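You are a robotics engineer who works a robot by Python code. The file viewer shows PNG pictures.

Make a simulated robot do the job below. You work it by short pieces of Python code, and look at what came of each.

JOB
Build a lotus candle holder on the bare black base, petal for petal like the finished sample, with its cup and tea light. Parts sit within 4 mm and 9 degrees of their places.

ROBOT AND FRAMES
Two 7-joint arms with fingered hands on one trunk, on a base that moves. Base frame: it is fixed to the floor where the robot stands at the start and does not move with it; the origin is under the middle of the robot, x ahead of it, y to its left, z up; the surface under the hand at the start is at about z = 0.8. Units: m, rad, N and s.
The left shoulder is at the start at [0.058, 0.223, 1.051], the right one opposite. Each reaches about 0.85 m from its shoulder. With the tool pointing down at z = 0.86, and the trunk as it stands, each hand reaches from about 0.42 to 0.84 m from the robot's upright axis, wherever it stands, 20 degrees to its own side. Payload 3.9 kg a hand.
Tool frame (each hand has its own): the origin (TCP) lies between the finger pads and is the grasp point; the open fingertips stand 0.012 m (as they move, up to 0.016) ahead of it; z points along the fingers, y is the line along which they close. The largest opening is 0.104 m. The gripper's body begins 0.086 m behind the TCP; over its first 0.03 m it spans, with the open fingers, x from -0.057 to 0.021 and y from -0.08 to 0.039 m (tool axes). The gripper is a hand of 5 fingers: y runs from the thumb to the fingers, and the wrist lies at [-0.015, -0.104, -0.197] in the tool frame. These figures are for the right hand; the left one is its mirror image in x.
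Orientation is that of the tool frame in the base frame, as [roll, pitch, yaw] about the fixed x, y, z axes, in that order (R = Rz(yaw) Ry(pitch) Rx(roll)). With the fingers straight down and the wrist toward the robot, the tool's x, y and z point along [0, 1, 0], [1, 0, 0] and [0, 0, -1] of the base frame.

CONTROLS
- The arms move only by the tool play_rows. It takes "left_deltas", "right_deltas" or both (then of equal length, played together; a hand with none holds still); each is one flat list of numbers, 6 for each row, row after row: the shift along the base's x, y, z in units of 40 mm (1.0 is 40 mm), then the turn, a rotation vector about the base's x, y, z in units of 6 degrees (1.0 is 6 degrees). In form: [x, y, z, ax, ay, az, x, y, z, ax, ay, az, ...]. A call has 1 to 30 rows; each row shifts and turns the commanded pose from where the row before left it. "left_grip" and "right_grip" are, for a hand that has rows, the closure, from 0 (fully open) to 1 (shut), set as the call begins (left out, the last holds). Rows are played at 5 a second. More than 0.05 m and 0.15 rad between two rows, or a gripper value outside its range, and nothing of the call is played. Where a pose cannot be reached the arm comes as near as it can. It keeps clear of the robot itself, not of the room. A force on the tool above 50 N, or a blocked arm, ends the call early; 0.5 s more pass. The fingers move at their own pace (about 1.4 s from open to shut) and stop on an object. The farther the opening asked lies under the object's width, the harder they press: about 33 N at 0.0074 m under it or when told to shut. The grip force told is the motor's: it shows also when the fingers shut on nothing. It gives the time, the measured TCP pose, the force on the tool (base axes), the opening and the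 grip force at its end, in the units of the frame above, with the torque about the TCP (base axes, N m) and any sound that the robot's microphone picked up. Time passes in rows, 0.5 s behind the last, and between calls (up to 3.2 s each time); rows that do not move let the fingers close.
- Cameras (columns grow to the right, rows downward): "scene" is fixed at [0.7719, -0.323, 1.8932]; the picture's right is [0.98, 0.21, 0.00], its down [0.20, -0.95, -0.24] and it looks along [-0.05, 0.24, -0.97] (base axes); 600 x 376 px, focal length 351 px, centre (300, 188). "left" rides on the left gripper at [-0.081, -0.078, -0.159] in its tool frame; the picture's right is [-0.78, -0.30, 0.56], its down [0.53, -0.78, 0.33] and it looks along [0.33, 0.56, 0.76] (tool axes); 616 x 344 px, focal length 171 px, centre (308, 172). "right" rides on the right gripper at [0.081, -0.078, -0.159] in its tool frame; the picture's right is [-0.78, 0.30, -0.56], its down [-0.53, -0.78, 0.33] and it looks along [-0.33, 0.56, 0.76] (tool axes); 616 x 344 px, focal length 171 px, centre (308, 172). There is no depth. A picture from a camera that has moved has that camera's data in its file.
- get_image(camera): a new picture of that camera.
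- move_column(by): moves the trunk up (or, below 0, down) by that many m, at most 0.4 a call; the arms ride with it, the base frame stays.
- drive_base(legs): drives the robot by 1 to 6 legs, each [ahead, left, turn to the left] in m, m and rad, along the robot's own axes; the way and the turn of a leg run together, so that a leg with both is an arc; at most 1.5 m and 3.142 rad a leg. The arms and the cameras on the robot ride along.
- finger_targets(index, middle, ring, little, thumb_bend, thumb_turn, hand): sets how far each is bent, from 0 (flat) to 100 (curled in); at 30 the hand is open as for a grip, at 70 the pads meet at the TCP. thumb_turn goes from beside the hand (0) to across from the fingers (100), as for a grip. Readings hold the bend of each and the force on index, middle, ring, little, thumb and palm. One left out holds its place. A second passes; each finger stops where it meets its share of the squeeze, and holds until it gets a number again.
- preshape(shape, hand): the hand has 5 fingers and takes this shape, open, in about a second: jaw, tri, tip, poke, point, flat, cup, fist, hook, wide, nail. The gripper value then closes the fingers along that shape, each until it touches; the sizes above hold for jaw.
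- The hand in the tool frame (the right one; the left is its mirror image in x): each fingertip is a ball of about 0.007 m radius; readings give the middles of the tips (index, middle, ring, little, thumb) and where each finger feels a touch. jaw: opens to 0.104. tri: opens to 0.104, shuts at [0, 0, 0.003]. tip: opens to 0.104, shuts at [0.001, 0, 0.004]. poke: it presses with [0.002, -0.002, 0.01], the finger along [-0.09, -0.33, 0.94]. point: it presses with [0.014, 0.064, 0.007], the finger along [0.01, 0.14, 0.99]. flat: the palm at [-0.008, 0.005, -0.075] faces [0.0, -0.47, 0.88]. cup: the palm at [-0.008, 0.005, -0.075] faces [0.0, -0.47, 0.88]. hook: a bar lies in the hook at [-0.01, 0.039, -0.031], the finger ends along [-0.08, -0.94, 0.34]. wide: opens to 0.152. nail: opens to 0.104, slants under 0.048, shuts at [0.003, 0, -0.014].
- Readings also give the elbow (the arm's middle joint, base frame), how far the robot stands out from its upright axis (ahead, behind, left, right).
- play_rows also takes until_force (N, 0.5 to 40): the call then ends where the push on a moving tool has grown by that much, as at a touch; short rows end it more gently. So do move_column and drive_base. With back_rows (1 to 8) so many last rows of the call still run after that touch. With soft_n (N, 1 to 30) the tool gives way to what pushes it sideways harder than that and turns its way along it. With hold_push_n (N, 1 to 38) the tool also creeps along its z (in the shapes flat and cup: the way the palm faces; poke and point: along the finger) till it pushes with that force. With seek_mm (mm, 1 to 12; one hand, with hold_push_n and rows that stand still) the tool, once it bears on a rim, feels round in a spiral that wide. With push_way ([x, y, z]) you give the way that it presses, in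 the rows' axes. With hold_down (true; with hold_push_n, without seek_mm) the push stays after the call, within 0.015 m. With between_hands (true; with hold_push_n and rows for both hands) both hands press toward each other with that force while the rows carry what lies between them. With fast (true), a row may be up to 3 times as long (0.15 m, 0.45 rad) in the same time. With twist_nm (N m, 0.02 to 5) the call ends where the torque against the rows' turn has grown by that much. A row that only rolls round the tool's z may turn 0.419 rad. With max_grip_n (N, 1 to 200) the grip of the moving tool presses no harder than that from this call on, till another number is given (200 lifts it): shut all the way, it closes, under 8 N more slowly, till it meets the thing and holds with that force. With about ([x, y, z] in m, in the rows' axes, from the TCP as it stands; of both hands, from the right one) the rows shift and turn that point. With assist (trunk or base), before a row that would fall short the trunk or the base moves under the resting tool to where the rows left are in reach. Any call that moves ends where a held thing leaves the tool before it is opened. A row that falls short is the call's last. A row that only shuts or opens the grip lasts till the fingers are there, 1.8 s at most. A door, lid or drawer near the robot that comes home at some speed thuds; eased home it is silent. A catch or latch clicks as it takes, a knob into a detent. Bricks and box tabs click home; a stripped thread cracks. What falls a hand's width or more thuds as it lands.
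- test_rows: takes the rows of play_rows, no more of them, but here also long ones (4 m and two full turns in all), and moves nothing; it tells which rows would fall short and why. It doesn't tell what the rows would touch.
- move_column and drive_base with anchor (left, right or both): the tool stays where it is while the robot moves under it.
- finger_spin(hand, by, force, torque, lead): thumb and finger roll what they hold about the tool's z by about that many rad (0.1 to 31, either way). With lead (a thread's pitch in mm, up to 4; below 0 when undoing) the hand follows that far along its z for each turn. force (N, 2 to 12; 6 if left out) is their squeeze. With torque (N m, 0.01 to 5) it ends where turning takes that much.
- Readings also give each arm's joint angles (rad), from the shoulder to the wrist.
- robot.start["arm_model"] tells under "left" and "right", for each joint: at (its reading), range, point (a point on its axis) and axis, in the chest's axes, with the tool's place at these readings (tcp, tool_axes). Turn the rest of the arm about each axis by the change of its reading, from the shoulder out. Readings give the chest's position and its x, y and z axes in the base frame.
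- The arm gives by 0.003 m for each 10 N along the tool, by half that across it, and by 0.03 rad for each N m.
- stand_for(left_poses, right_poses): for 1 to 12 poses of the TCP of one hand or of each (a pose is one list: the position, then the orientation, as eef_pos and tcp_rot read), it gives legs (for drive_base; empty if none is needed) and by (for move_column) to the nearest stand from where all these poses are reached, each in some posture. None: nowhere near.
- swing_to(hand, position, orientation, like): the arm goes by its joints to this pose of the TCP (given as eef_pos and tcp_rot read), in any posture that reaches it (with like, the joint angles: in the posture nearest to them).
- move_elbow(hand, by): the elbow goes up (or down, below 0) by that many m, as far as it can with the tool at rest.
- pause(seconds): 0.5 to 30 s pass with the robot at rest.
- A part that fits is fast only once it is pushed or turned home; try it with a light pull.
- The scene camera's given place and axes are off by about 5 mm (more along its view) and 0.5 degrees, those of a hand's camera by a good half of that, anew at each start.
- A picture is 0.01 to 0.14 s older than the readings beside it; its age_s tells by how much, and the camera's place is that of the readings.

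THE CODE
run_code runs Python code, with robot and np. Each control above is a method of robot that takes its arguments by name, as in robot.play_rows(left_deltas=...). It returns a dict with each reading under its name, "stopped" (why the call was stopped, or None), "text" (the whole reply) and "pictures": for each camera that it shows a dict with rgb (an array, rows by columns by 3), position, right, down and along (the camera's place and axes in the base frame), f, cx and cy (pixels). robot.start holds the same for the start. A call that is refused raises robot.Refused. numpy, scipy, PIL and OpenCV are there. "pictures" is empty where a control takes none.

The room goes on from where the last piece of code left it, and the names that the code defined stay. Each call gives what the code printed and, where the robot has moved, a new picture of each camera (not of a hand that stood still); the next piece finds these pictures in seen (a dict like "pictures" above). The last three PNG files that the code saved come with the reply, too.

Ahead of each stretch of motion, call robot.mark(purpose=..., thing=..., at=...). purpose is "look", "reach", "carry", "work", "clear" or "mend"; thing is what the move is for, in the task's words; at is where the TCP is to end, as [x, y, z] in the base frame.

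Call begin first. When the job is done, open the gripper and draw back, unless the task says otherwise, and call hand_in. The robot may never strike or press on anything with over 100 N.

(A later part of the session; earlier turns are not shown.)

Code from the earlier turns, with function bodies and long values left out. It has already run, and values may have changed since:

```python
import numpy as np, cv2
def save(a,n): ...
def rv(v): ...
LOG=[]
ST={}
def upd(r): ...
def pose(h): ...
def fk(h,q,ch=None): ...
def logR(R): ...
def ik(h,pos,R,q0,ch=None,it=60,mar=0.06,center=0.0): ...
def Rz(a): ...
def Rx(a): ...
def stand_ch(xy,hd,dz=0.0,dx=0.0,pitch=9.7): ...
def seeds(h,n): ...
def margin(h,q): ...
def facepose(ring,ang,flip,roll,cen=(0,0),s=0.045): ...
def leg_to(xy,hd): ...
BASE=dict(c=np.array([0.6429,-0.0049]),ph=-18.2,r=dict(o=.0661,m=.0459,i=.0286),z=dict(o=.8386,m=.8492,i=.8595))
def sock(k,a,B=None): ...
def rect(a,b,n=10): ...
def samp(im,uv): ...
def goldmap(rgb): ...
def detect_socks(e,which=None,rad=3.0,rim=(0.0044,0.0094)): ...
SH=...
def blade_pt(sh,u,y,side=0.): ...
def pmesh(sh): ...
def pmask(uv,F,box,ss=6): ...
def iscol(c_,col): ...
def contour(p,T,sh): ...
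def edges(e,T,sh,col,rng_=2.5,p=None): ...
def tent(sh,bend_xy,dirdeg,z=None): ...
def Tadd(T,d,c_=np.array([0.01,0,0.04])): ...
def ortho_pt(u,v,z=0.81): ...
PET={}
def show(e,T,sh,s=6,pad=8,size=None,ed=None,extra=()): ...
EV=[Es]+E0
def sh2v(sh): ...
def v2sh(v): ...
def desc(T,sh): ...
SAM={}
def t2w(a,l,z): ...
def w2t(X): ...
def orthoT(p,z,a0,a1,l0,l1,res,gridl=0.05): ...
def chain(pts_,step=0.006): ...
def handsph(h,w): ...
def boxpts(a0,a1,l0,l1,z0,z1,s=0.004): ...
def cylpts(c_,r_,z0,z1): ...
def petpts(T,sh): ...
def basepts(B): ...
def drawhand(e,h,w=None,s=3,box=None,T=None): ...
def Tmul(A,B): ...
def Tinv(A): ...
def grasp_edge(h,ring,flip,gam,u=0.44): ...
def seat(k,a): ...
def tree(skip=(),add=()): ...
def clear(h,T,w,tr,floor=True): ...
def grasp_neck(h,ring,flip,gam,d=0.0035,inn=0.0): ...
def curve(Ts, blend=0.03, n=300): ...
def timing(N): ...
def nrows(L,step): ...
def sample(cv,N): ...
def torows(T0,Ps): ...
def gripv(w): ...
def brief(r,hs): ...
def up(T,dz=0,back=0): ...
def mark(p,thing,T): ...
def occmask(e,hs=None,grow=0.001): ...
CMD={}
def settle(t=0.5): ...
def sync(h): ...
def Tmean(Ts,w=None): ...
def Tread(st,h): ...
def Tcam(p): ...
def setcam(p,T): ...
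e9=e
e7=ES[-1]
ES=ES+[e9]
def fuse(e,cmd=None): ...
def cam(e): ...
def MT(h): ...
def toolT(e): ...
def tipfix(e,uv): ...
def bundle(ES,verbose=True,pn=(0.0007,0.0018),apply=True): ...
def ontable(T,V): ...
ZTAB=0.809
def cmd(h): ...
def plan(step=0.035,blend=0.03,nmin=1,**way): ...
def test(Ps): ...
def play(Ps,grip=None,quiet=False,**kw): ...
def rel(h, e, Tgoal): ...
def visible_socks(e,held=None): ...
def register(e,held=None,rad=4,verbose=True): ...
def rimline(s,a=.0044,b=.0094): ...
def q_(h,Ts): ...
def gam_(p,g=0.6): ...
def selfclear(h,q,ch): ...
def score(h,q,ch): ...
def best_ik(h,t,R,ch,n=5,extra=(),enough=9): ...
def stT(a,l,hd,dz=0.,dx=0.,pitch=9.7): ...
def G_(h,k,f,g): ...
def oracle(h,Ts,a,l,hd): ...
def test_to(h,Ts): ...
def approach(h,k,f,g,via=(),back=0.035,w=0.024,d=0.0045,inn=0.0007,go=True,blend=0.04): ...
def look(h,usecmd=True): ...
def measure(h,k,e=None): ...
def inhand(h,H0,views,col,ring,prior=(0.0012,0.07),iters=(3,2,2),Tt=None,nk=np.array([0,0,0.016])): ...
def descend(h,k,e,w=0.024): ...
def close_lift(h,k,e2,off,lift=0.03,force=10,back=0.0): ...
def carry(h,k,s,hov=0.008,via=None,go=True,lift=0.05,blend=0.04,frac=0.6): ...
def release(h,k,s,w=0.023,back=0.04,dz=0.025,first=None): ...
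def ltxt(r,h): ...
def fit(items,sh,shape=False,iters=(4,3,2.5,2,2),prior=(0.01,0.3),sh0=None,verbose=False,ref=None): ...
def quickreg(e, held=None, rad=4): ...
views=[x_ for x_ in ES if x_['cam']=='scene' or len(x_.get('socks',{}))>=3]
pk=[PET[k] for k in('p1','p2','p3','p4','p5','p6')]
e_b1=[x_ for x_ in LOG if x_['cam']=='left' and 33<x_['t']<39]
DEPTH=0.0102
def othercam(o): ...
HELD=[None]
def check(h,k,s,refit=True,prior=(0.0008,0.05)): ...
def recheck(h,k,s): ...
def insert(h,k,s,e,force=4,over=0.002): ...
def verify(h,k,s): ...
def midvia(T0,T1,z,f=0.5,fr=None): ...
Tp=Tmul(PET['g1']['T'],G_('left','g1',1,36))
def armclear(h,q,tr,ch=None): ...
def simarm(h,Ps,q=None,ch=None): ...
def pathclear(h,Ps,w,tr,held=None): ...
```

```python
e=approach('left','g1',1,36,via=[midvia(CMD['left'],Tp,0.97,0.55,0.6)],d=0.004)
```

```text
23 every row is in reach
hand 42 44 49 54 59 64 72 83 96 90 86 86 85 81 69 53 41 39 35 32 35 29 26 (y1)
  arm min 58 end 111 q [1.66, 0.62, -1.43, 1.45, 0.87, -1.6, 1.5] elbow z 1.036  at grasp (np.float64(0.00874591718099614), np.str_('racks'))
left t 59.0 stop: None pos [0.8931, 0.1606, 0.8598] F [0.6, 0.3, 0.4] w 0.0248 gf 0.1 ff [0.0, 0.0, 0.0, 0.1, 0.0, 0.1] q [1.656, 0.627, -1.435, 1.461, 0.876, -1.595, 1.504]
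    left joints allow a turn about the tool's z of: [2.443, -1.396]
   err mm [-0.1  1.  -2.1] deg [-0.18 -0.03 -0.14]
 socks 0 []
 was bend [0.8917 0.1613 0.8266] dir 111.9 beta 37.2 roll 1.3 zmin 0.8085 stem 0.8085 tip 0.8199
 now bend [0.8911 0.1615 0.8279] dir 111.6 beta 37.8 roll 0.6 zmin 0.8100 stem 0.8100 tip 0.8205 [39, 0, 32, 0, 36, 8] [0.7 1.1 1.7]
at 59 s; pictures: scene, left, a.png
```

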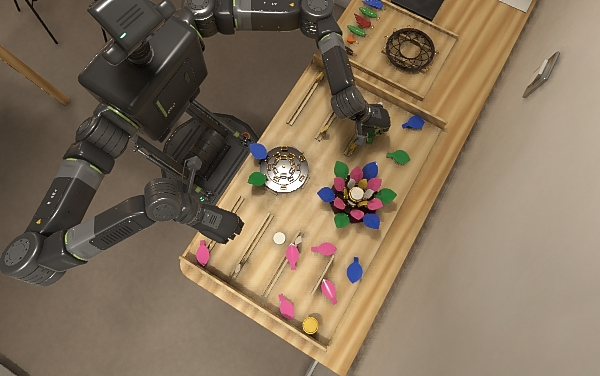

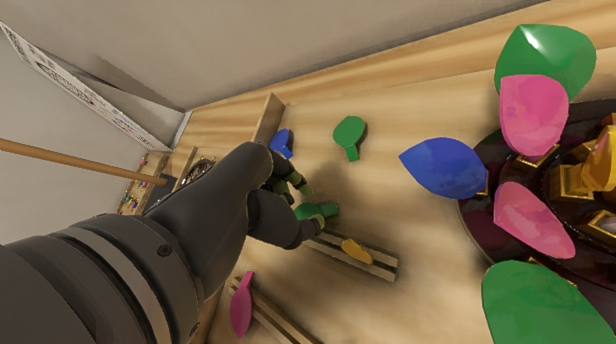

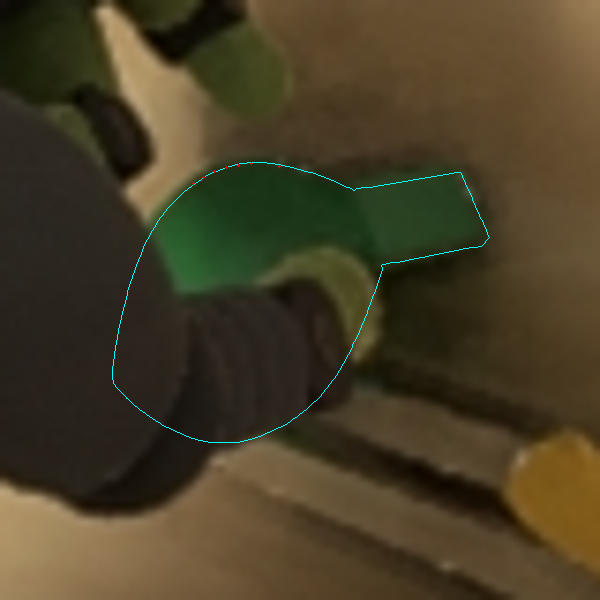

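```python
def iscol(c_,col):
    r,g,b=c_[...,0],c_[...,1],c_[...,2]
    if col=='green': return (g>r*1.28+3)&(g>b*1.15)&(b>r*0.62)
    if col=='blue': return (b>r*1.4+8)&(b>g*1.2)
    if col=='pink': return (r>g*1.35+6)&(b>g*1.02+1)&(r>60)
    if col=='yellow': return (r>b*2.9+10)&(g>b*2.0)&(r>70)&(r>g*1.05)
    if col=='white': return (b>r*0.76)&(r>90)
def edges(e,T,sh,col,rng_=2.5,p=None):
    p=p or cam(e); cc=contour(p,T,sh)
    if cc is None or len(cc[0])==0: return None
    idx,uv,n=cc; s=np.arange(-rng_-2,rng_+2.01,0.25); f=p['rgb'].astype(np.float32)
    Q=uv[:,None]+s[None,:,None]*n[:,None]; prof=np.stack([samp(f[...,k],Q) for k in range(3)],-1)
    ins=iscol(prof,col); out=[]; occ=e.get('occ')
    for j in range(len(idx)):
        tr=np.where(ins[j,:-1]&~ins[j,1:])[0]; tr=tr[(tr>=6)&(tr<len(s)-8)]
        if len(tr)==0: continue
        k=tr[np.abs(s[tr]).argmin()]
        if not ins[j,k-4:k+1].all() or ins[j,k+1:k+7].any(): continue
        ci=prof[j,max(k-7,0):k-3].mean(0); co=prof[j,k+5:k+8].mean(0); d=ci-co
        if np.linalg.norm(d)<16: continue
        lo=max(k-6,0); al=(prof[j,lo:k+6]-co)@d/(d@d); cr=np.where((al[:-1]>=.5)&(al[1:]<.5))[0]
        if len(cr)==0: continue
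        m=cr[-1]; sx=s[lo+m]+0.25*(al[m]-.5)/(al[m]-al[m+1]); u=uv[j]+n[j]*sx
        if occ is not None and samp(occ,u[None])[0]>0.01: continue
        if e.get('nodark',True) and co.max()<70: continue
        if co[1]>co[0]*1.04 and co[1]>co[2]*1.5 and co[1]<co[0]*1.5 and co.max()>45: continue
        if co.min()>225: continue
        out.append((idx[j],*u,*n[j]))
    return np.array(out) if out else None
measure('left','g1',e)
e2,off=descend('left','g1',e)
if np.linalg.norm(off)<0.003: e3=close_lift('left','g1',e2,off,lift=0.035)
else: save(show(e2,PET['g1']['T'],SH['o'],size=600,pad=10),'a.png')
```

```text
was bend [0.8911 0.1615 0.8279] dir 111.6 beta 37.8 roll 0.6 zmin 0.8100 stem 0.8100 tip 0.8205
 now bend [0.8918 0.1622 0.8278] dir 113.6 beta 35.9 roll -1.1 zmin 0.8094 stem 0.8094 tip 0.8224 [46, 6, 44, 0, 54, 32] [0.4 0.7 1.2]
 clearance (np.float64(0.009169208435402396), np.str_('racks'))
left t 61.0 stop: None pos [0.893, 0.1592, 0.827] F [-0.8, -0.2, 0.9] w 0.0248 gf 0.0 ff [0.0, 0.0, 0.0, 0.0, 0.0, 0.0] q [1.606, 0.602, -1.468, 1.457, 0.798, -1.592, 1.569]
    left joints allow a turn about the tool's z of: [2.443, -1.222]
 offset from grasp (petal frame) mm [0.4 0.3 0.5] [46, 6, 42, 0, 54, 30, 19] [ 0.5  0.4 -0.2]
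left t 62.6 stop: None pos [0.8929, 0.1594, 0.8271] F [-0.4, 0.6, 0.0] w 0.0121 gf 10.6 ff [9.5, 0.0, 0.0, 0.0, 9.4, 0.1] q [1.606, 0.602, -1.468, 1.457, 0.798, -1.593, 1.569]
    left joints allow a turn about the tool's z of: [2.443, -1.222]
left t 64.1 stop: None pos [0.8924, 0.1599, 0.862] F [-0.2, 0.3, -0.2] w 0.0118 gf 10.1 ff [9.0, 0.0, 0.0, 0.1, 9.0, 0.1] q [1.653, 0.6, -1.433, 1.457, 0.827, -1.646, 1.531]
    left joints allow a turn about the tool's z of: [2.443, -1.396]
 in hand: neck [-1.   0.6  4.7] rot change (petal axes) [0.2 0.2 0.2] [9] rms 0.38 sd deg [2.4 2.4 2.4]
at 64 s; pictures: scene, left, a.png
```

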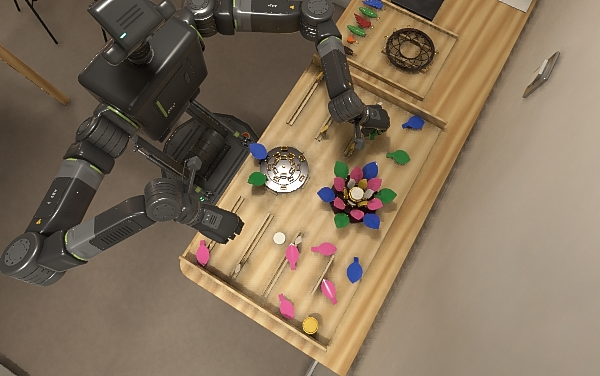

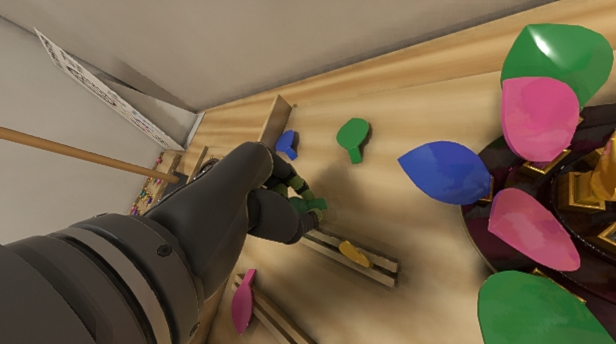

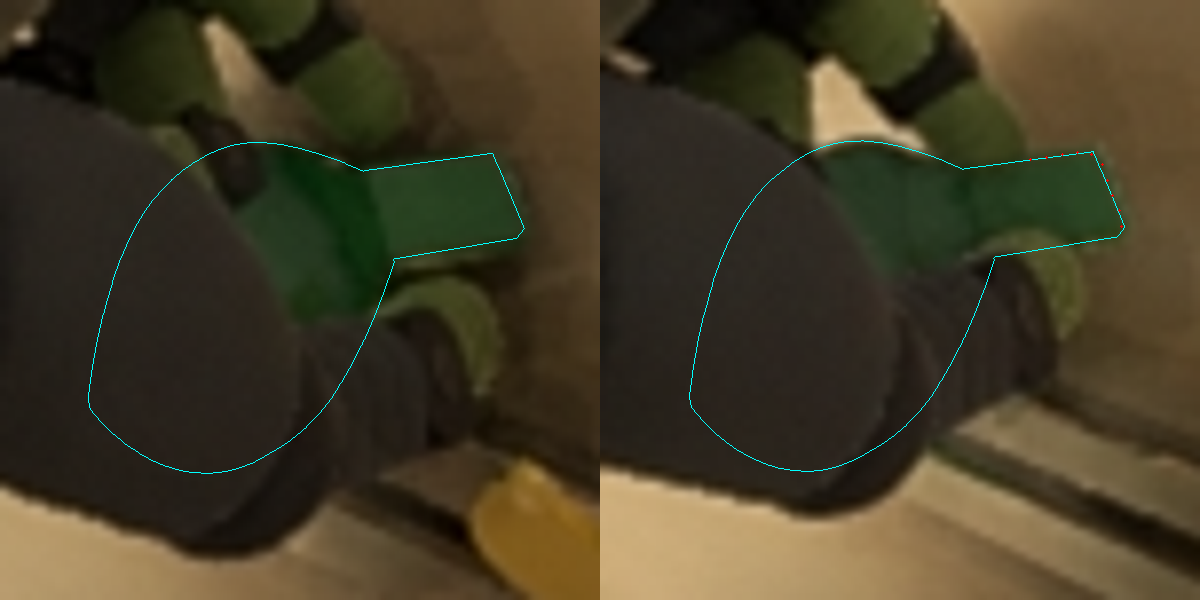

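```python
e=carry('left','g1',('o',120),lift=0.08,frac=0.55)
```

```text
14 every row is in reach
hand 32 42 47 47 52 62 64 64 68 67 50 36 20 16 (y1)
  petal 41 50 47 37 43 62 57 59 68 60 42 28 14 9
  arm min 110 end 110 q [2.04, -0.01, -1.95, 1.69, 1.55, -1.98, 1.89] elbow z 1.149 | seated (np.float64(0.0028921549298213858), np.str_('base'))
left t 67.2 stop: None pos [0.6292, 0.059, 0.8675] F [-0.6, 1.1, 0.1] w 0.0118 gf 9.8 ff [9.0, 0.1, 0.1, 0.1, 9.0, 0.1] q [2.107, -0.031, -2.0, 1.696, 1.614, -1.92, 1.888]
    left joints allow a turn about the tool's z of: [3.316, -0.698]
   err mm [ 1.1 -0.4 -0.1] deg [0.24 0.31 0.05]
rms 0.58 base [ 0.6419 -0.0031] -18.10 [0.066  0.0456 0.0285] [0.8392 0.8491 0.8591] sd [0.0004 0.0004 0.0005]
 mounts [-0.0819 -0.0766 -0.1588] [ 0.0826 -0.0792 -0.1593]
 tool corr mm [(-0.1, -0.7, 0.0), (-0.6, -0.6, 0.1), (0.3, 0.0, -0.1), (0.1, 0.6, -0.2), (0.4, -0.2, 0.1), (-0.2, -0.0, -0.1)]
 socks 15 [0.3 0.6 0.2 0.5 0.4 0.1 0.9 0.1 0.3 0.1 0.2 0.5 0.1 0.1 0.2]
 in hand: neck [-0.8  0.2  5. ] rot change (petal axes) [ 1.   1.3 -0.5] [6, 0, 13] rms 0.51 sd deg [1.7 1.6 0.9]
 stem end in socket frame [-0.3  0.6  8.4] [ 1.2  1.1 -0.5]
at 67 s; pictures: scene, left, a.png
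```

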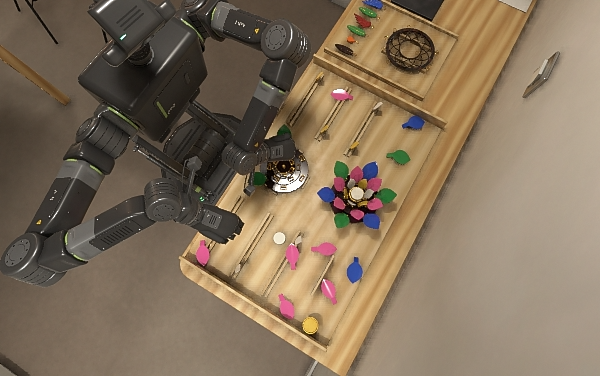

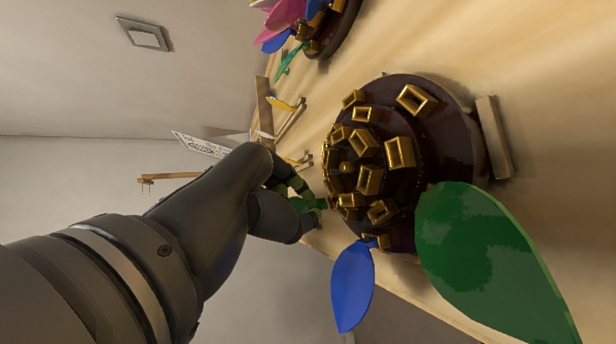

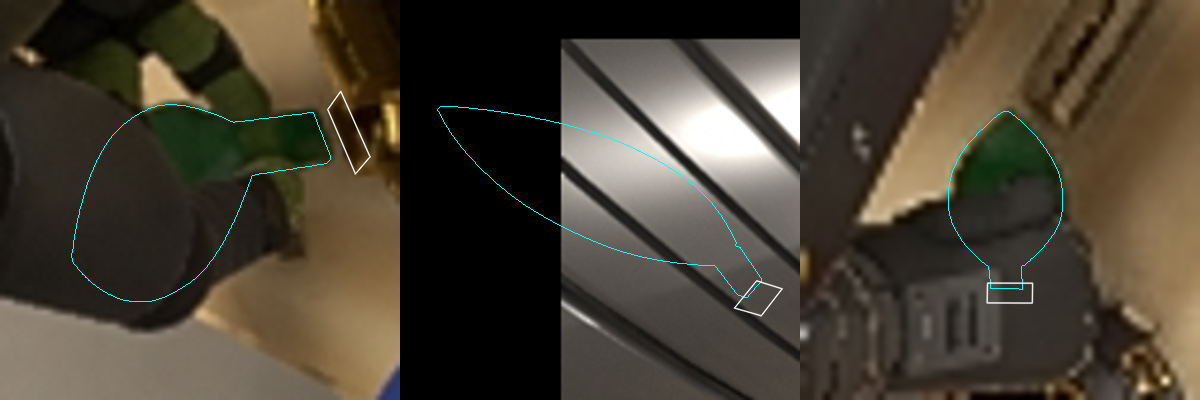

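```python
def seat_and_go(h,k,s,e,mind=0.008,**kw):
    E_=insert(h,k,s,e)
    if E_[0][2]<-mind and np.linalg.norm(E_[0][:2])<0.0025 and np.linalg.norm(logR(E_[1]))<0.13: return release(h,k,s,**kw)
    print('NOT RELEASED')
e=seat_and_go('left','g1',('o',120),e)
```

```text
None of 12 [-0.7, 1.6, 2.0] w 0.0115 gf 10.4 [9.3, 0.0, 0.0, 0.1, 8.9, 0.0] []
 in hand: neck [-0.7 -0.   5. ] rot change (petal axes) [ 0.1 -0.1 -1. ] [5, 0, 5] rms 0.38 sd deg [2.9 2.7 1.5]
 stem end in socket frame [ -0.1   0.1 -11.4] [ 0.  -0.1 -1. ]
 tips over rim [[-1.7, -10.3, 5.2], [-0.8, 12.8, 6.6]]
left t 73.2 stop: None pos [0.6339, 0.0348, 0.9033] F [0.4, -1.3, 0.2] w 0.0239 gf 0.0 ff [0.0, 0.0, 0.0, 0.0, 0.1, 0.0] q [2.121, -0.079, -1.929, 1.573, 1.611, -2.021, 1.801]
    left joints allow a turn about the tool's z of: [3.142, -0.349]
 placed g1 ('o', 120) [-1.5  0.5 -9.7] [0.9 4.8 0.5] [29, 0, 17]
at 73 s; pictures: scene, left, a.png, b.png
```

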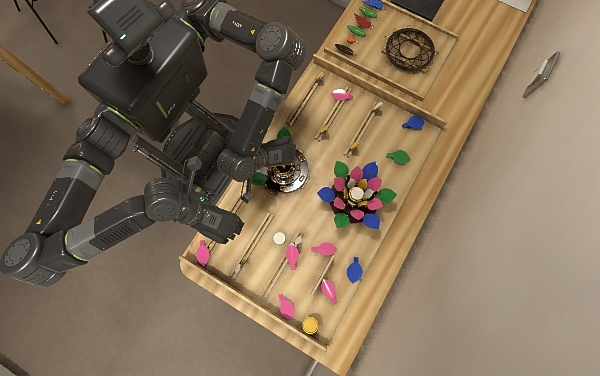

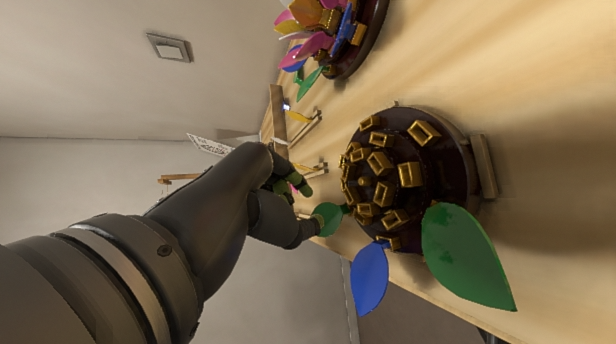

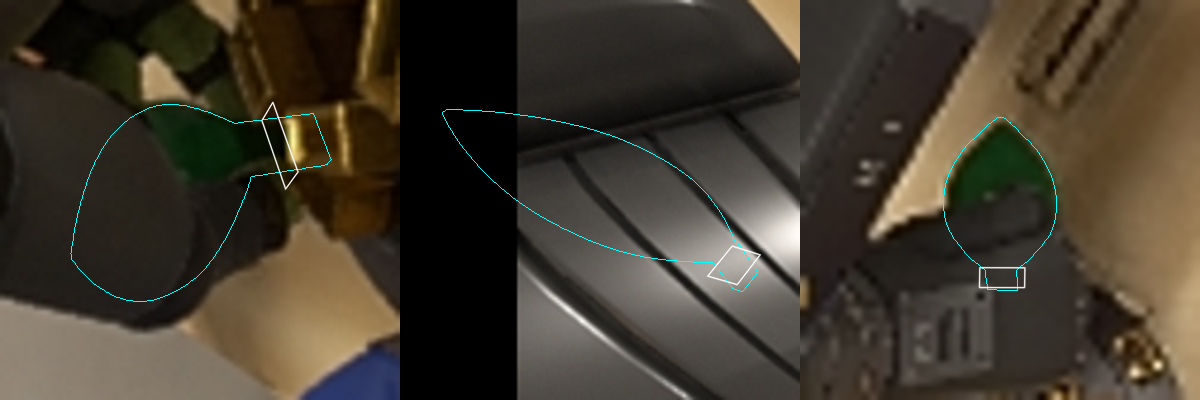

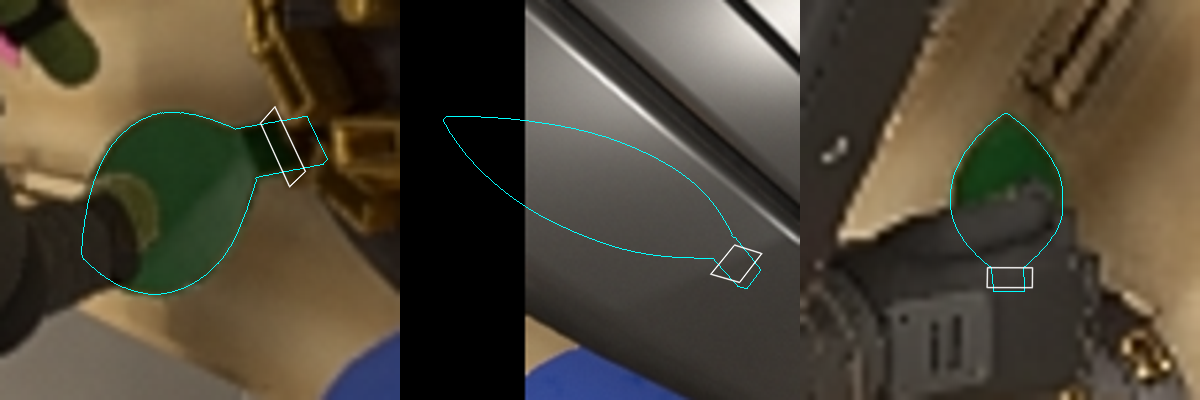

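```python
eg=[x_ for x_ in LOG if x_['cam']=='left' and 58<x_['t']<65]
for k in('g2','b2'):
    PET[k]['con']=ontable; PET[k]['views']=EV+eg; fit([PET[k]],SH['o'],iters=(3,2,2)); print(k,desc(PET[k]['T'],SH['o']),PET[k]['n'])
for k,s,h in(('g2',('o',0),'left'),('b2',('o',60),'left'),('b2',('o',-60),'left'),('b3',('o',-60),'right'),('b3',('o',60),'right')):
    tr=tree([k]); row=[]
    for g in(28,34,40,46):
        G=G_(h,k,1,g); Sn=handsph(h,0.02); 
        def cl(T,far):
            X=T[0]+Sn[:,:3]@T[1].T; d,j=tr[0].query(X); d=d-Sn[:,3]; m=Sn[:,2]<-0.012 if far else Sn[:,2]>-1; i=np.where(m)[0][d[m].argmin()]; return '%3.0f %-6s'%(d[i]*1000,tr[1][j[i]])
        row.append('g%d pick %s place %s'%(g,cl(Tmul(PET[k]['T'],G),False),cl(Tmul(seat(*s),G),True)))
    print(k,s,' | '.join(row))
for a,l,hd in((-0.455,0.08,-15),(-0.44,0.09,-12),(-0.45,0.12,-15)):
    ch=stT(a,l,hd); print(a,l,hd,[round(best_ik('left',*T,ch,8)[0],2) for T in(Tmul(PET['g2']['T'],G_('left','g2',1,40)),Tmul(PET['b2']['T'],G_('left','b2',1,38)),Tmul(seat('o',0),G_('left','g2',1,40)),Tmul(seat('o',60),G_('left','b2',1,38)),Tmul(seat('o',-60),G_('left','b2',1,38)))])
```

```text
g2 bend [0.974  0.1188 0.8268] dir 1.8 beta 45.9 roll -0.0 zmin 0.8108 stem 0.8108 tip 0.8108 [49, 22, 46, 13, 57, 70, 73, 71]
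b2 bend [1.0088 0.2384 0.8251] dir 27.8 beta 45.7 roll 0.7 zmin 0.8089 stem 0.8089 tip 0.8094 [38, 0, 34, 0, 15, 48, 56, 61]
g2 ('o', 0) g28 pick  60 sample place   6 base   | g34 pick  55 sample place   5 base   | g40 pick  50 sample place   3 base   | g46 pick  45 sample place   1 base  
b2 ('o', 60) g28 pick   6 walls  place   7 base   | g34 pick  11 walls  place   5 base   | g40 pick  17 walls  place   3 base   | g46 pick  23 walls  place   1 base  
b2 ('o', -60) g28 pick   6 walls  place   6 base   | g34 pick  11 walls  place   4 base   | g40 pick  17 walls  place   3 base   | g46 pick  23 walls  place   1 base  
b3 ('o', -60) g28 pick  36 sign   place   6 base   | g34 pick  35 sign   place   4 base   | g40 pick  34 sign   place   2 base   | g46 pick  33 sign   place   1 base  
b3 ('o', 60) g28 pick  36 sign   place   7 base   | g34 pick  35 sign   place   5 base   | g40 pick  34 sign   place   3 base   | g46 pick  33 sign   place   1 base  
-0.455 0.08 -15 [np.float64(0.42), np.float64(0.69), np.float64(0.38), np.float64(0.37), np.float64(0.84)]
-0.44 0.09 -12 [np.float64(0.49), np.float64(0.76), np.float64(0.4), np.float64(0.39), np.float64(0.73)]
-0.45 0.12 -15 [np.float64(0.51), np.float64(0.82), np.float64(0.45), np.float64(0.24), np.float64(0.9)]
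at 73 s; pictures: none, as the robot has not moved
```

```python
def Sbase():
    x0,y0,h0=ST['robot x, y, heading']; return np.array([x0,y0,0]),Rz(np.degrees(h0))
def Mto(a,l,hd): return Tmul((t2w(a,l,0),Rz(hd-18.03)),Tinv(Sbase()))
def drive(a,l,hd):
    S0=Sbase(); r=upd(robot.drive_base(legs=[leg_to(t2w(a,l,0)[:2],hd-18.03)])); M=Tmul(Sbase(),Tinv(S0))
    for h in CMD: CMD[h]=Tmean([Tmul(M,CMD[h]),pose(h)])
    print('drive:',r['stopped'],'t',r['time_s'],np.round(w2t(Sbase()[0]),3),round(np.degrees(ST['robot x, y, heading'][2])+18.03,1)); return r
stand=(-0.445,0.09,-14)
Tp=Tmul(PET['g2']['T'],G_('left','g2',1,40)); Tpre=Tmul(Tinv(Mto(*stand)),up(Tp,0.09,0.035))
T=CMD['left']; Ps=plan(left=[up(T,0.04),midvia(T,Tpre,1.0,0.5,0.6),Tpre],blend=0.05); tx=test(Ps); print(len(Ps['left']),tx); print(pathclear('left',Ps['left'],0.024,tree()))
if 'every row' in tx:
    mark('reach','green petal',Tp); r=play(Ps); r=drive(*stand)
    e=approach('left','g2',1,40,d=0.004)
```

```text
18 every row is in reach
hand 47 70 82 87 91 100 105 106 107 109 111 103 95 95 100 83 77 76 (base)
  arm min 152 end 171 q [1.87, 0.56, -1.5, 0.53, 2.1, -1.46, -0.96] elbow z 1.096
left t 78.0 stop: None pos [0.9351, 0.2097, 0.9502] F [0.3, 0.2, -0.8] w 0.0239 gf 0.0 ff [0.0, 0.1, 0.0, 0.0, 0.0, 0.0] q [1.88, 0.586, -1.499, 0.588, 2.093, -1.452, -0.922]
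    left joints allow a turn about the tool's z of: [0.0, -2.618]
   err mm [-0.8  0.3 -1.3] deg [0.08 0.18 0.1 ]
drive: None t 79.6 [-0.437  0.093  0.   ] -14.0
5 every row is in reach
hand 85 73 50 32 26 (g2)
  arm min 118 end 118 q [1.72, 0.62, -1.5, 0.65, 2.1, -1.31, -0.98] elbow z 1.048  at grasp (np.float64(0.019761655371218878), 'floor')
left t 81.0 stop: None pos [0.97, 0.1192, 0.8619] F [-0.8, -0.4, 0.0] w 0.0247 gf 0.1 ff [0.0, 0.1, 0.0, 0.0, 0.1, 0.1] q [1.709, 0.649, -1.456, 0.721, 2.059, -1.302, -0.939]
    left joints allow a turn about the tool's z of: [0.175, -2.618]
   err mm [-4.5  0.3 -0.4] deg [0.12 0.27 0.22]
rms 0.60 base [ 0.642  -0.0033] -18.09 [0.066  0.0456 0.0285] [0.839 0.849 0.859] sd [0.0003 0.0003 0.0005]
 mounts [-0.0819 -0.0768 -0.159 ] [ 0.0826 -0.0791 -0.1593]
 tool corr mm [(0.3, 0.1, -0.1), (0.1, 0.6, -0.2), (0.5, -0.1, 0.1), (-0.2, -0.1, -0.3), (0.3, 0.3, 0.5), (-0.5, -0.4, 0.4)]
 socks 3 [0.2 0.3 0.2]
 was bend [0.974  0.1188 0.8268] dir 1.8 beta 45.9 roll -0.0 zmin 0.8108 stem 0.8108 tip 0.8108
 now bend [0.9754 0.1189 0.8264] dir 1.7 beta 45.9 roll -0.1 zmin 0.8104 stem 0.8104 tip 0.8105 [48, 24, 46, 13, 57, 70, 73, 71, 32] [0.3 0.2 0.4]
at 81 s; pictures: scene, right, left, a.png
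```

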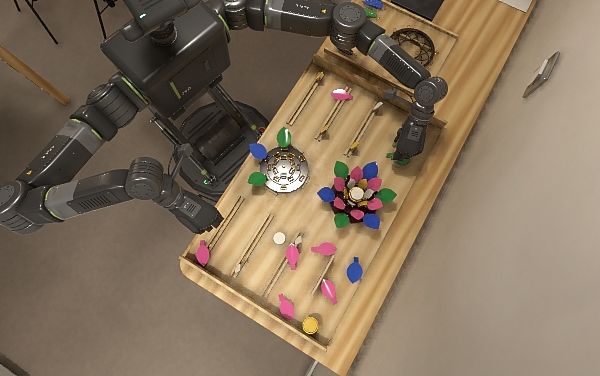

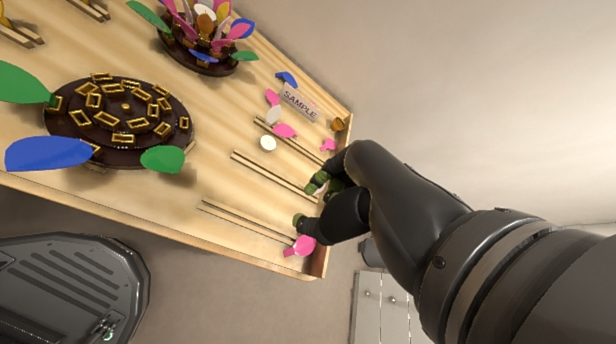

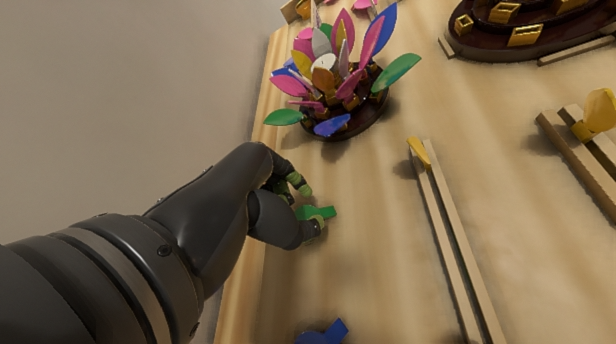

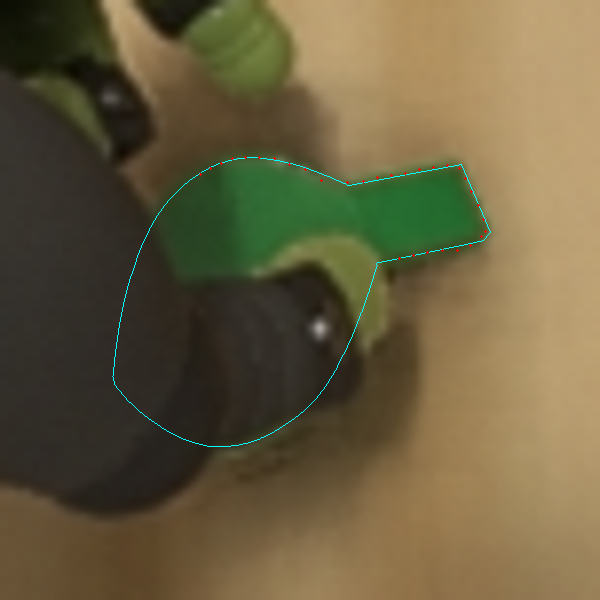

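```python
def grab(h,k,e,lift=0.035,w=0.024,tol=0.003,**kw):
    e2,off=descend(h,k,e,w)
    if np.linalg.norm(off)<tol: return close_lift(h,k,e2,off,lift=lift,**kw)
    PET[k]['last']=(e2,off); save(show(e2,PET[k]['T'],SH[PET[k]['ring']],size=600,pad=10),'a.png'); print('NOT CLOSED')
e3=grab('left','g2',e)
if e3: carry('left','g2',('o',0),lift=0.09,frac=0.5,go=False)
```

```text
clearance (np.float64(0.019405002334277777), 'floor')
left t 83.7 stop: None pos [0.9696, 0.1185, 0.8265] F [-0.6, 0.6, 0.3] w 0.0247 gf 0.1 ff [0.0, 0.0, 0.1, 0.0, 0.0, 0.1] q [1.658, 0.641, -1.484, 0.705, 2.087, -1.248, -0.993]
    left joints allow a turn about the tool's z of: [0.175, -2.618]
 offset from grasp (petal frame) mm [-0.5 -0.4 -0.9] [49, 23, 46, 11, 56, 70, 73, 71, 32, 24] [ 0.3 -0.  -0. ]
left t 85.2 stop: None pos [0.9697, 0.1187, 0.8265] F [0.2, -0.1, 0.4] w 0.0124 gf 9.4 ff [8.1, 0.0, 0.1, 0.0, 8.2, 0.0] q [1.658, 0.641, -1.484, 0.705, 2.087, -1.248, -0.993]
    left joints allow a turn about the tool's z of: [0.175, -2.618]
left t 86.8 stop: None pos [0.97, 0.118, 0.8616] F [-0.9, 0.1, -0.3] w 0.012 gf 10.6 ff [8.4, 0.0, 0.1, 0.1, 8.5, 0.0] q [1.714, 0.648, -1.468, 0.721, 2.066, -1.299, -0.948]
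    left joints allow a turn about the tool's z of: [0.175, -2.618]
 in hand: neck [ 0.2 -0.2  4.3] rot change (petal axes) [-0.4  0.4  0.8] [17] rms 0.41 sd deg [2.2 2.3 1.3]
16 every row is in reach
hand 56 63 64 52 43 47 38 35 43 43 35 46 55 35 19 14 (sample)
  petal 74 68 64 52 41 43 40 33 38 39 33 37 37 29 14 8
  arm min 101 end 101 q [1.77, 0.65, -1.7, 2.14, 0.72, -0.96, 0.21] elbow z 1.059 | seated (np.float64(0.001769552876496848), np.str_('base'))
at 87 s; pictures: scene, left, a.png
```

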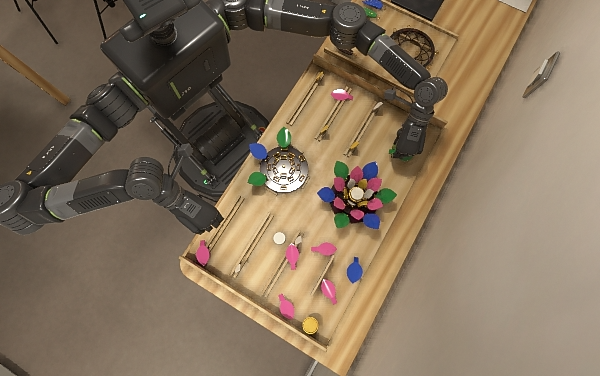

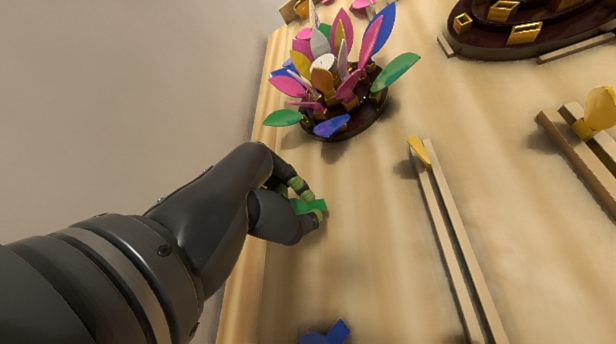

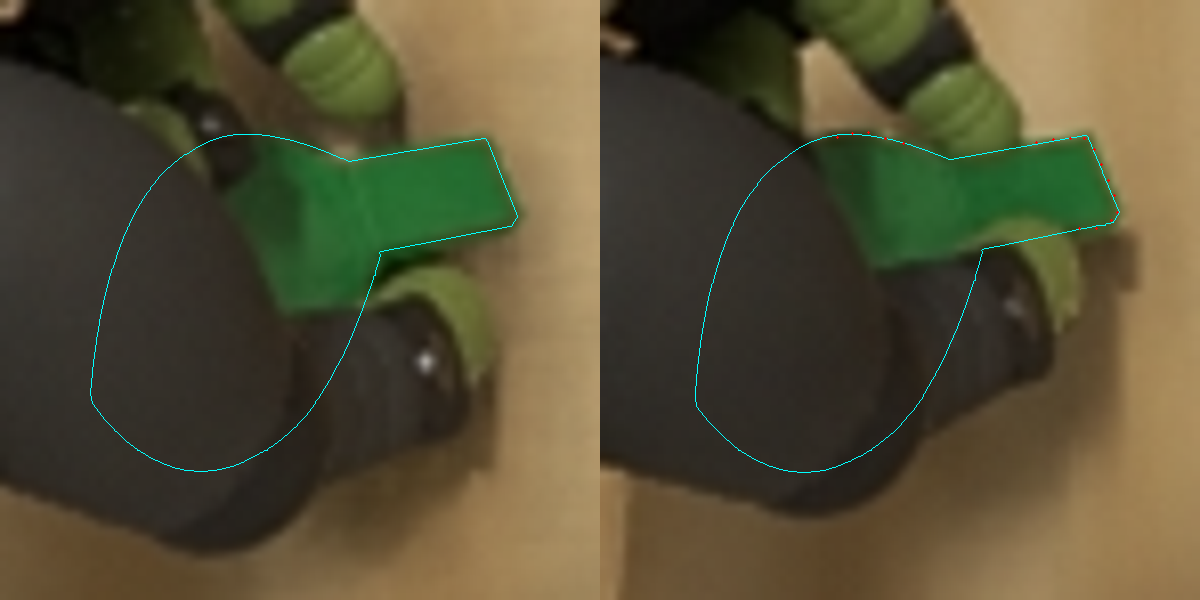

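```python
e=carry('left','g2',('o',0),lift=0.10,frac=0.55)
```

```text
16 every row is in reach
hand 56 63 67 59 50 54 43 44 54 50 40 49 57 35 19 14 (base)
  petal 74 68 66 57 47 50 42 39 49 49 42 42 39 29 14 8
  arm min 101 end 101 q [1.78, 0.65, -1.71, 2.14, 0.72, -0.96, 0.22] elbow z 1.061 | seated (np.float64(0.001769552876496848), np.str_('base'))
left t 91.0 stop: None pos [0.7011, -0.0238, 0.8652] F [-1.2, -0.1, 0.2] w 0.012 gf 9.9 ff [8.3, 0.1, 0.0, 0.0, 8.5, 0.1] q [1.787, 0.658, -1.705, 2.149, 0.717, -0.955, 0.222]
    left joints allow a turn about the tool's z of: [3.665, -2.443]
   err mm [-0.8 -0.8 -1. ] deg [-0.14  0.17 -0.09]
rms 0.64 base [ 0.642  -0.0032] -18.07 [0.066  0.0456 0.0285] [0.839  0.8489 0.859 ] sd [0.0003 0.0003 0.0005]
 mounts [-0.0817 -0.0769 -0.1588] [ 0.0826 -0.0792 -0.1593]
 tool corr mm [(0.1, 0.6, -0.2), (0.5, -0.1, 0.1), (-0.2, -0.1, -0.3), (0.3, 0.3, 0.4), (-0.5, -0.3, 0.4), (0.1, -0.2, -0.1)]
 socks 12 [1.1 0.  0.9 0.4 0.1 0.3 0.9 0.5 0.1 0.2 0.3 0.2]
 in hand: neck [ 1.1 -0.5  4.4] rot change (petal axes) [ 0.5  1.6 -2.5] [7, 16, 28] rms 0.52 sd deg [1.4 1.1 0.8]
 stem end in socket frame [0.1 0.  7.9] [ 0.2  1.7 -2.6]
at 91 s; pictures: scene, left, a.png
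```

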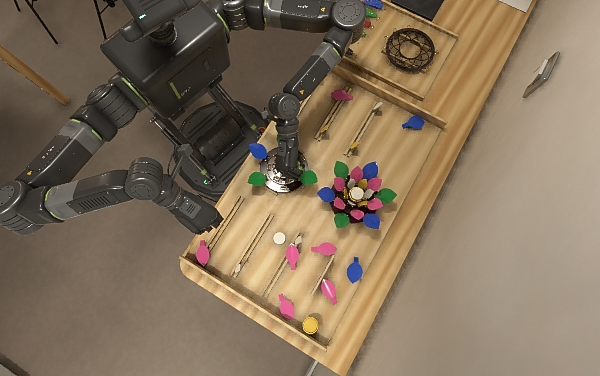

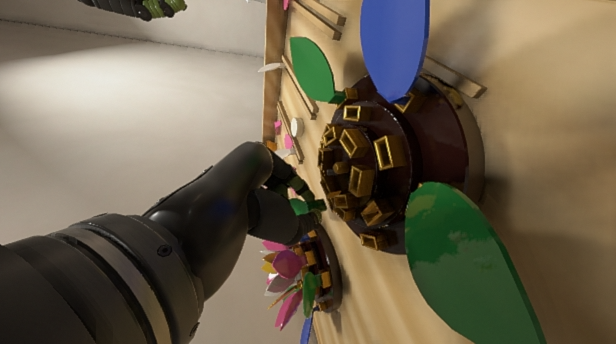

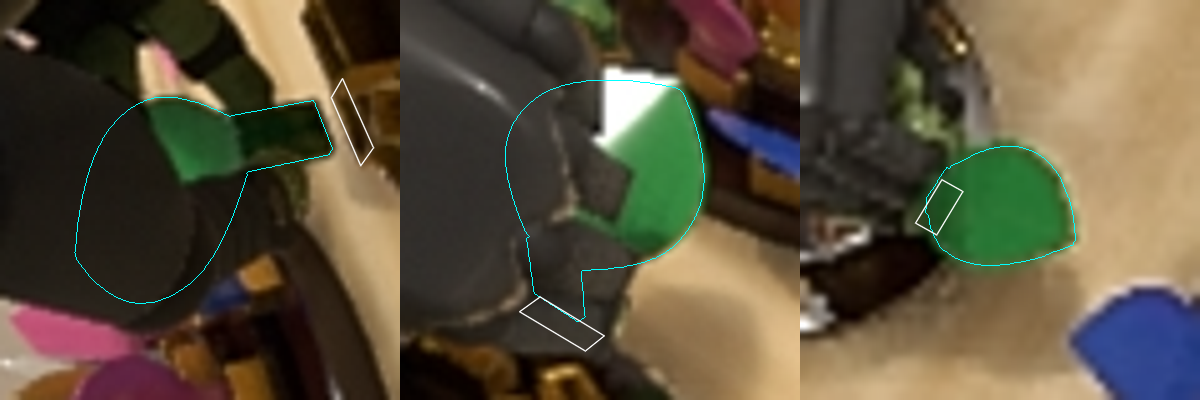

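```python
e=seat_and_go('left','g2',('o',0),e)
if e:
    Tp=Tmul(PET['b2']['T'],G_('left','b2',1,38)); T=CMD['left']; via=[up(T,0.04),midvia(T,Tp,0.99,0.55,0.6)]
    approach('left','b2',1,38,via=via,d=0.004,go=False)
```

```text
None of 12 [-0.2, 0.1, 2.0] w 0.0117 gf 9.6 [8.9, 0.0, 0.1, 0.0, 9.1, 0.0] []
 in hand: neck [ 1.5 -0.4  4.2] rot change (petal axes) [ 0.7 -2.8  0.8] [7, 17, 27] rms 0.38 sd deg [1.8 1.3 0.9]
 stem end in socket frame [  1.8  -0.3 -10.2] [ 0.7 -3.   0.7]
 tips over rim [[-0.8, -11.8, 4.0], [-2.1, 12.0, 5.9]]
left t 97.2 stop: None pos [0.6755, -0.0161, 0.9002] F [0.5, 0.4, 0.3] w 0.0217 gf 0.1 ff [0.0, 0.0, 0.0, 0.1, 0.0, 0.0] q [1.822, 0.62, -1.653, 2.241, 0.716, -1.119, 0.316]
    left joints allow a turn about the tool's z of: [3.665, -1.222]
 placed g2 ('o', 0) [-0.3 -0.3 -9.8] [-1.1  3.7 -0.2] [39, 25, 38]
18 every row is in reach
hand 42 65 77 77 79 78 85 86 95 94 94 91 77 74 61 36 27 25 (walls)
  arm min 140 end 140 q [1.69, 0.94, -1.49, 0.89, 1.99, -1.14, -0.63] elbow z 1.048  at grasp (np.float64(0.015272970195942369), np.str_('walls'))
at 97 s; pictures: scene, left, a.png, b.png
```

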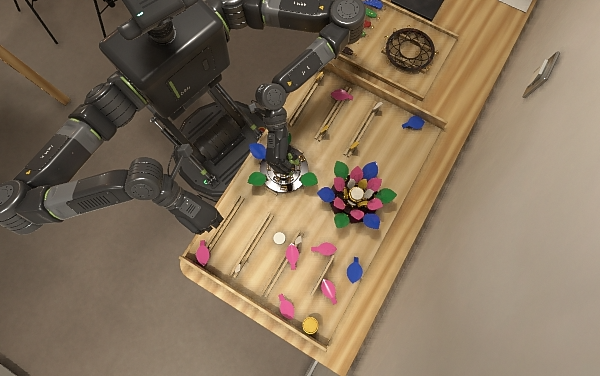

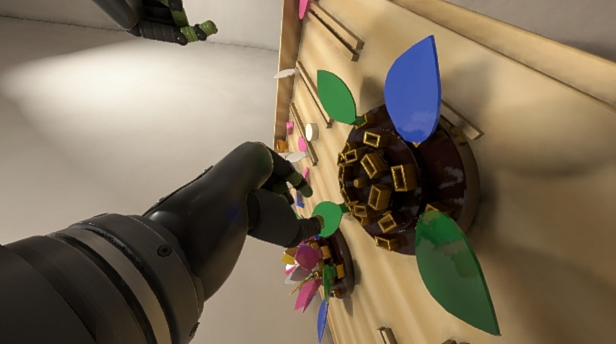

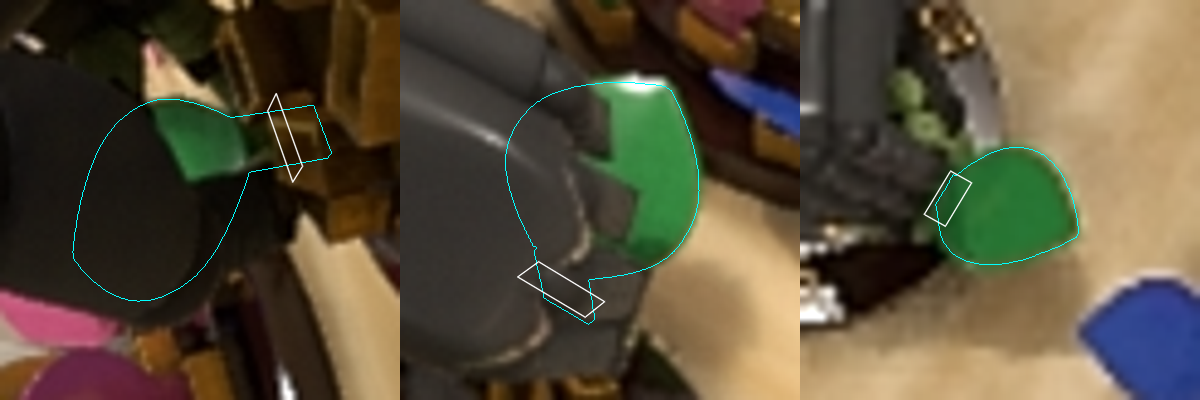

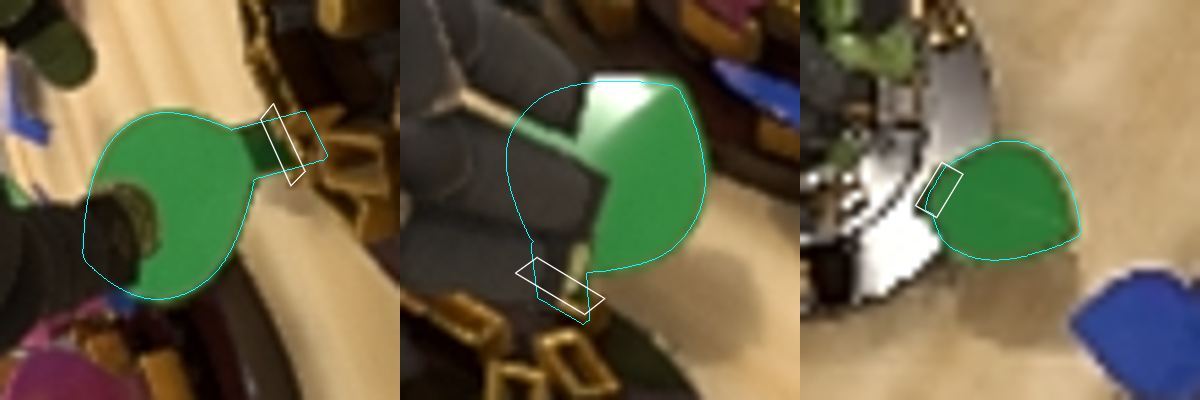

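```python
e=approach('left','b2',1,38,via=via,d=0.004)
e3=grab('left','b2',e)
if e3:
    carry('left','b2',('o',60),lift=0.10,frac=0.55,go=False); carry('left','b2',('o',-60),lift=0.10,frac=0.55,go=False)
```

```text
18 every row is in reach
hand 42 65 77 77 79 78 85 86 95 94 94 91 77 74 61 36 27 25 (walls)
  arm min 140 end 140 q [1.69, 0.94, -1.49, 0.89, 1.99, -1.14, -0.63] elbow z 1.048  at grasp (np.float64(0.015272970195942369), np.str_('walls'))
left t 101.9 stop: None pos [1.009, 0.2383, 0.8604] F [-0.6, 0.0, 0.5] w 0.0229 gf 0.1 ff [0.0, 0.1, 0.1, 0.0, 0.0, 0.1] q [1.688, 0.956, -1.456, 0.935, 1.957, -1.141, -0.595]
    left joints allow a turn about the tool's z of: [0.349, -2.443]
   err mm [-1.5 -0.5 -0.1] deg [ 0.02 -0.29  0.06]
 socks 0 []
 was bend [1.0088 0.2384 0.8251] dir 27.8 beta 45.7 roll 0.7 zmin 0.8089 stem 0.8089 tip 0.8094
 now bend [1.0089 0.2386 0.8252] dir 27.7 beta 45.6 roll 0.5 zmin 0.8091 stem 0.8091 tip 0.8095 [38, 0, 33, 0, 15, 50, 56, 61, 35] [0.4 0.2 0.6]
 clearance (np.float64(0.01515967867846934), np.str_('walls'))
left t 103.9 stop: None pos [1.0066, 0.2365, 0.8264] F [-0.1, 0.5, 0.4] w 0.0229 gf 0.1 ff [0.0, 0.1, 0.1, 0.1, 0.0, 0.0] q [1.614, 0.962, -1.443, 0.958, 1.957, -1.077, -0.609]
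    left joints allow a turn about the tool's z of: [0.349, -2.443]
 offset from grasp (petal frame) mm [-0.9 -0.5  0.7] [38, 0, 33, 0, 15, 50, 55, 61, 35, 24] [ 0.  -0.1 -0. ]
left t 106.0 stop: None pos [1.006, 0.2373, 0.8243] F [0.4, 0.1, 0.1] w 0.0154 gf 10.3 ff [7.0, 0.1, 0.0, 0.0, 7.0, 0.0] q [1.611, 0.963, -1.442, 0.958, 1.957, -1.075, -0.611]
    left joints allow a turn about the tool's z of: [0.349, -2.443]
left t 107.4 stop: None pos [1.0051, 0.2381, 0.8602] F [0.0, 0.0, -0.8] w 0.0156 gf 9.8 ff [7.8, 0.0, 0.0, 0.0, 7.7, 0.0] q [1.7, 0.972, -1.478, 0.97, 1.963, -1.126, -0.578]
    left joints allow a turn about the tool's z of: [0.349, -2.443]
 in hand: neck [-1.2  1.6  4.2] rot change (petal axes) [ 4.1 -0.   3.1] [27] rms 1.11 sd deg [1.6 2.1 1.1]
17 every row is in reach
hand 33 49 74 87 80 86 93 80 75 74 70 60 60 60 36 20 16 (walls)
  petal 5 30 59 80 84 92 84 70 66 67 70 62 66 51 30 14 8
  arm min 97 end 97 q [1.93, 0.31, -1.85, 2.15, 0.82, -1.83, 1.28] elbow z 1.106 | seated (np.float64(0.0023554904604124165), np.str_('base'))
25 every row is in reach
hand 34 50 73 87 90 88 89 94 94 83 75 72 69 69 73 70 67 54 55 45 39 38 35 20 15 (walls)
  petal 6 31 58 73 87 90 94 100 87 75 66 61 60 62 70 69 58 50 53 39 37 33 28 14 8
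  arm min 61 end 61 q [1.49, 0.56, -1.31, 1.62, 2.07, -1.04, -1.77] elbow z 0.987 | seated (np.float64(0.0020359522269525355), np.str_('base'))
at 107 s; pictures: scene, left, a.png
```

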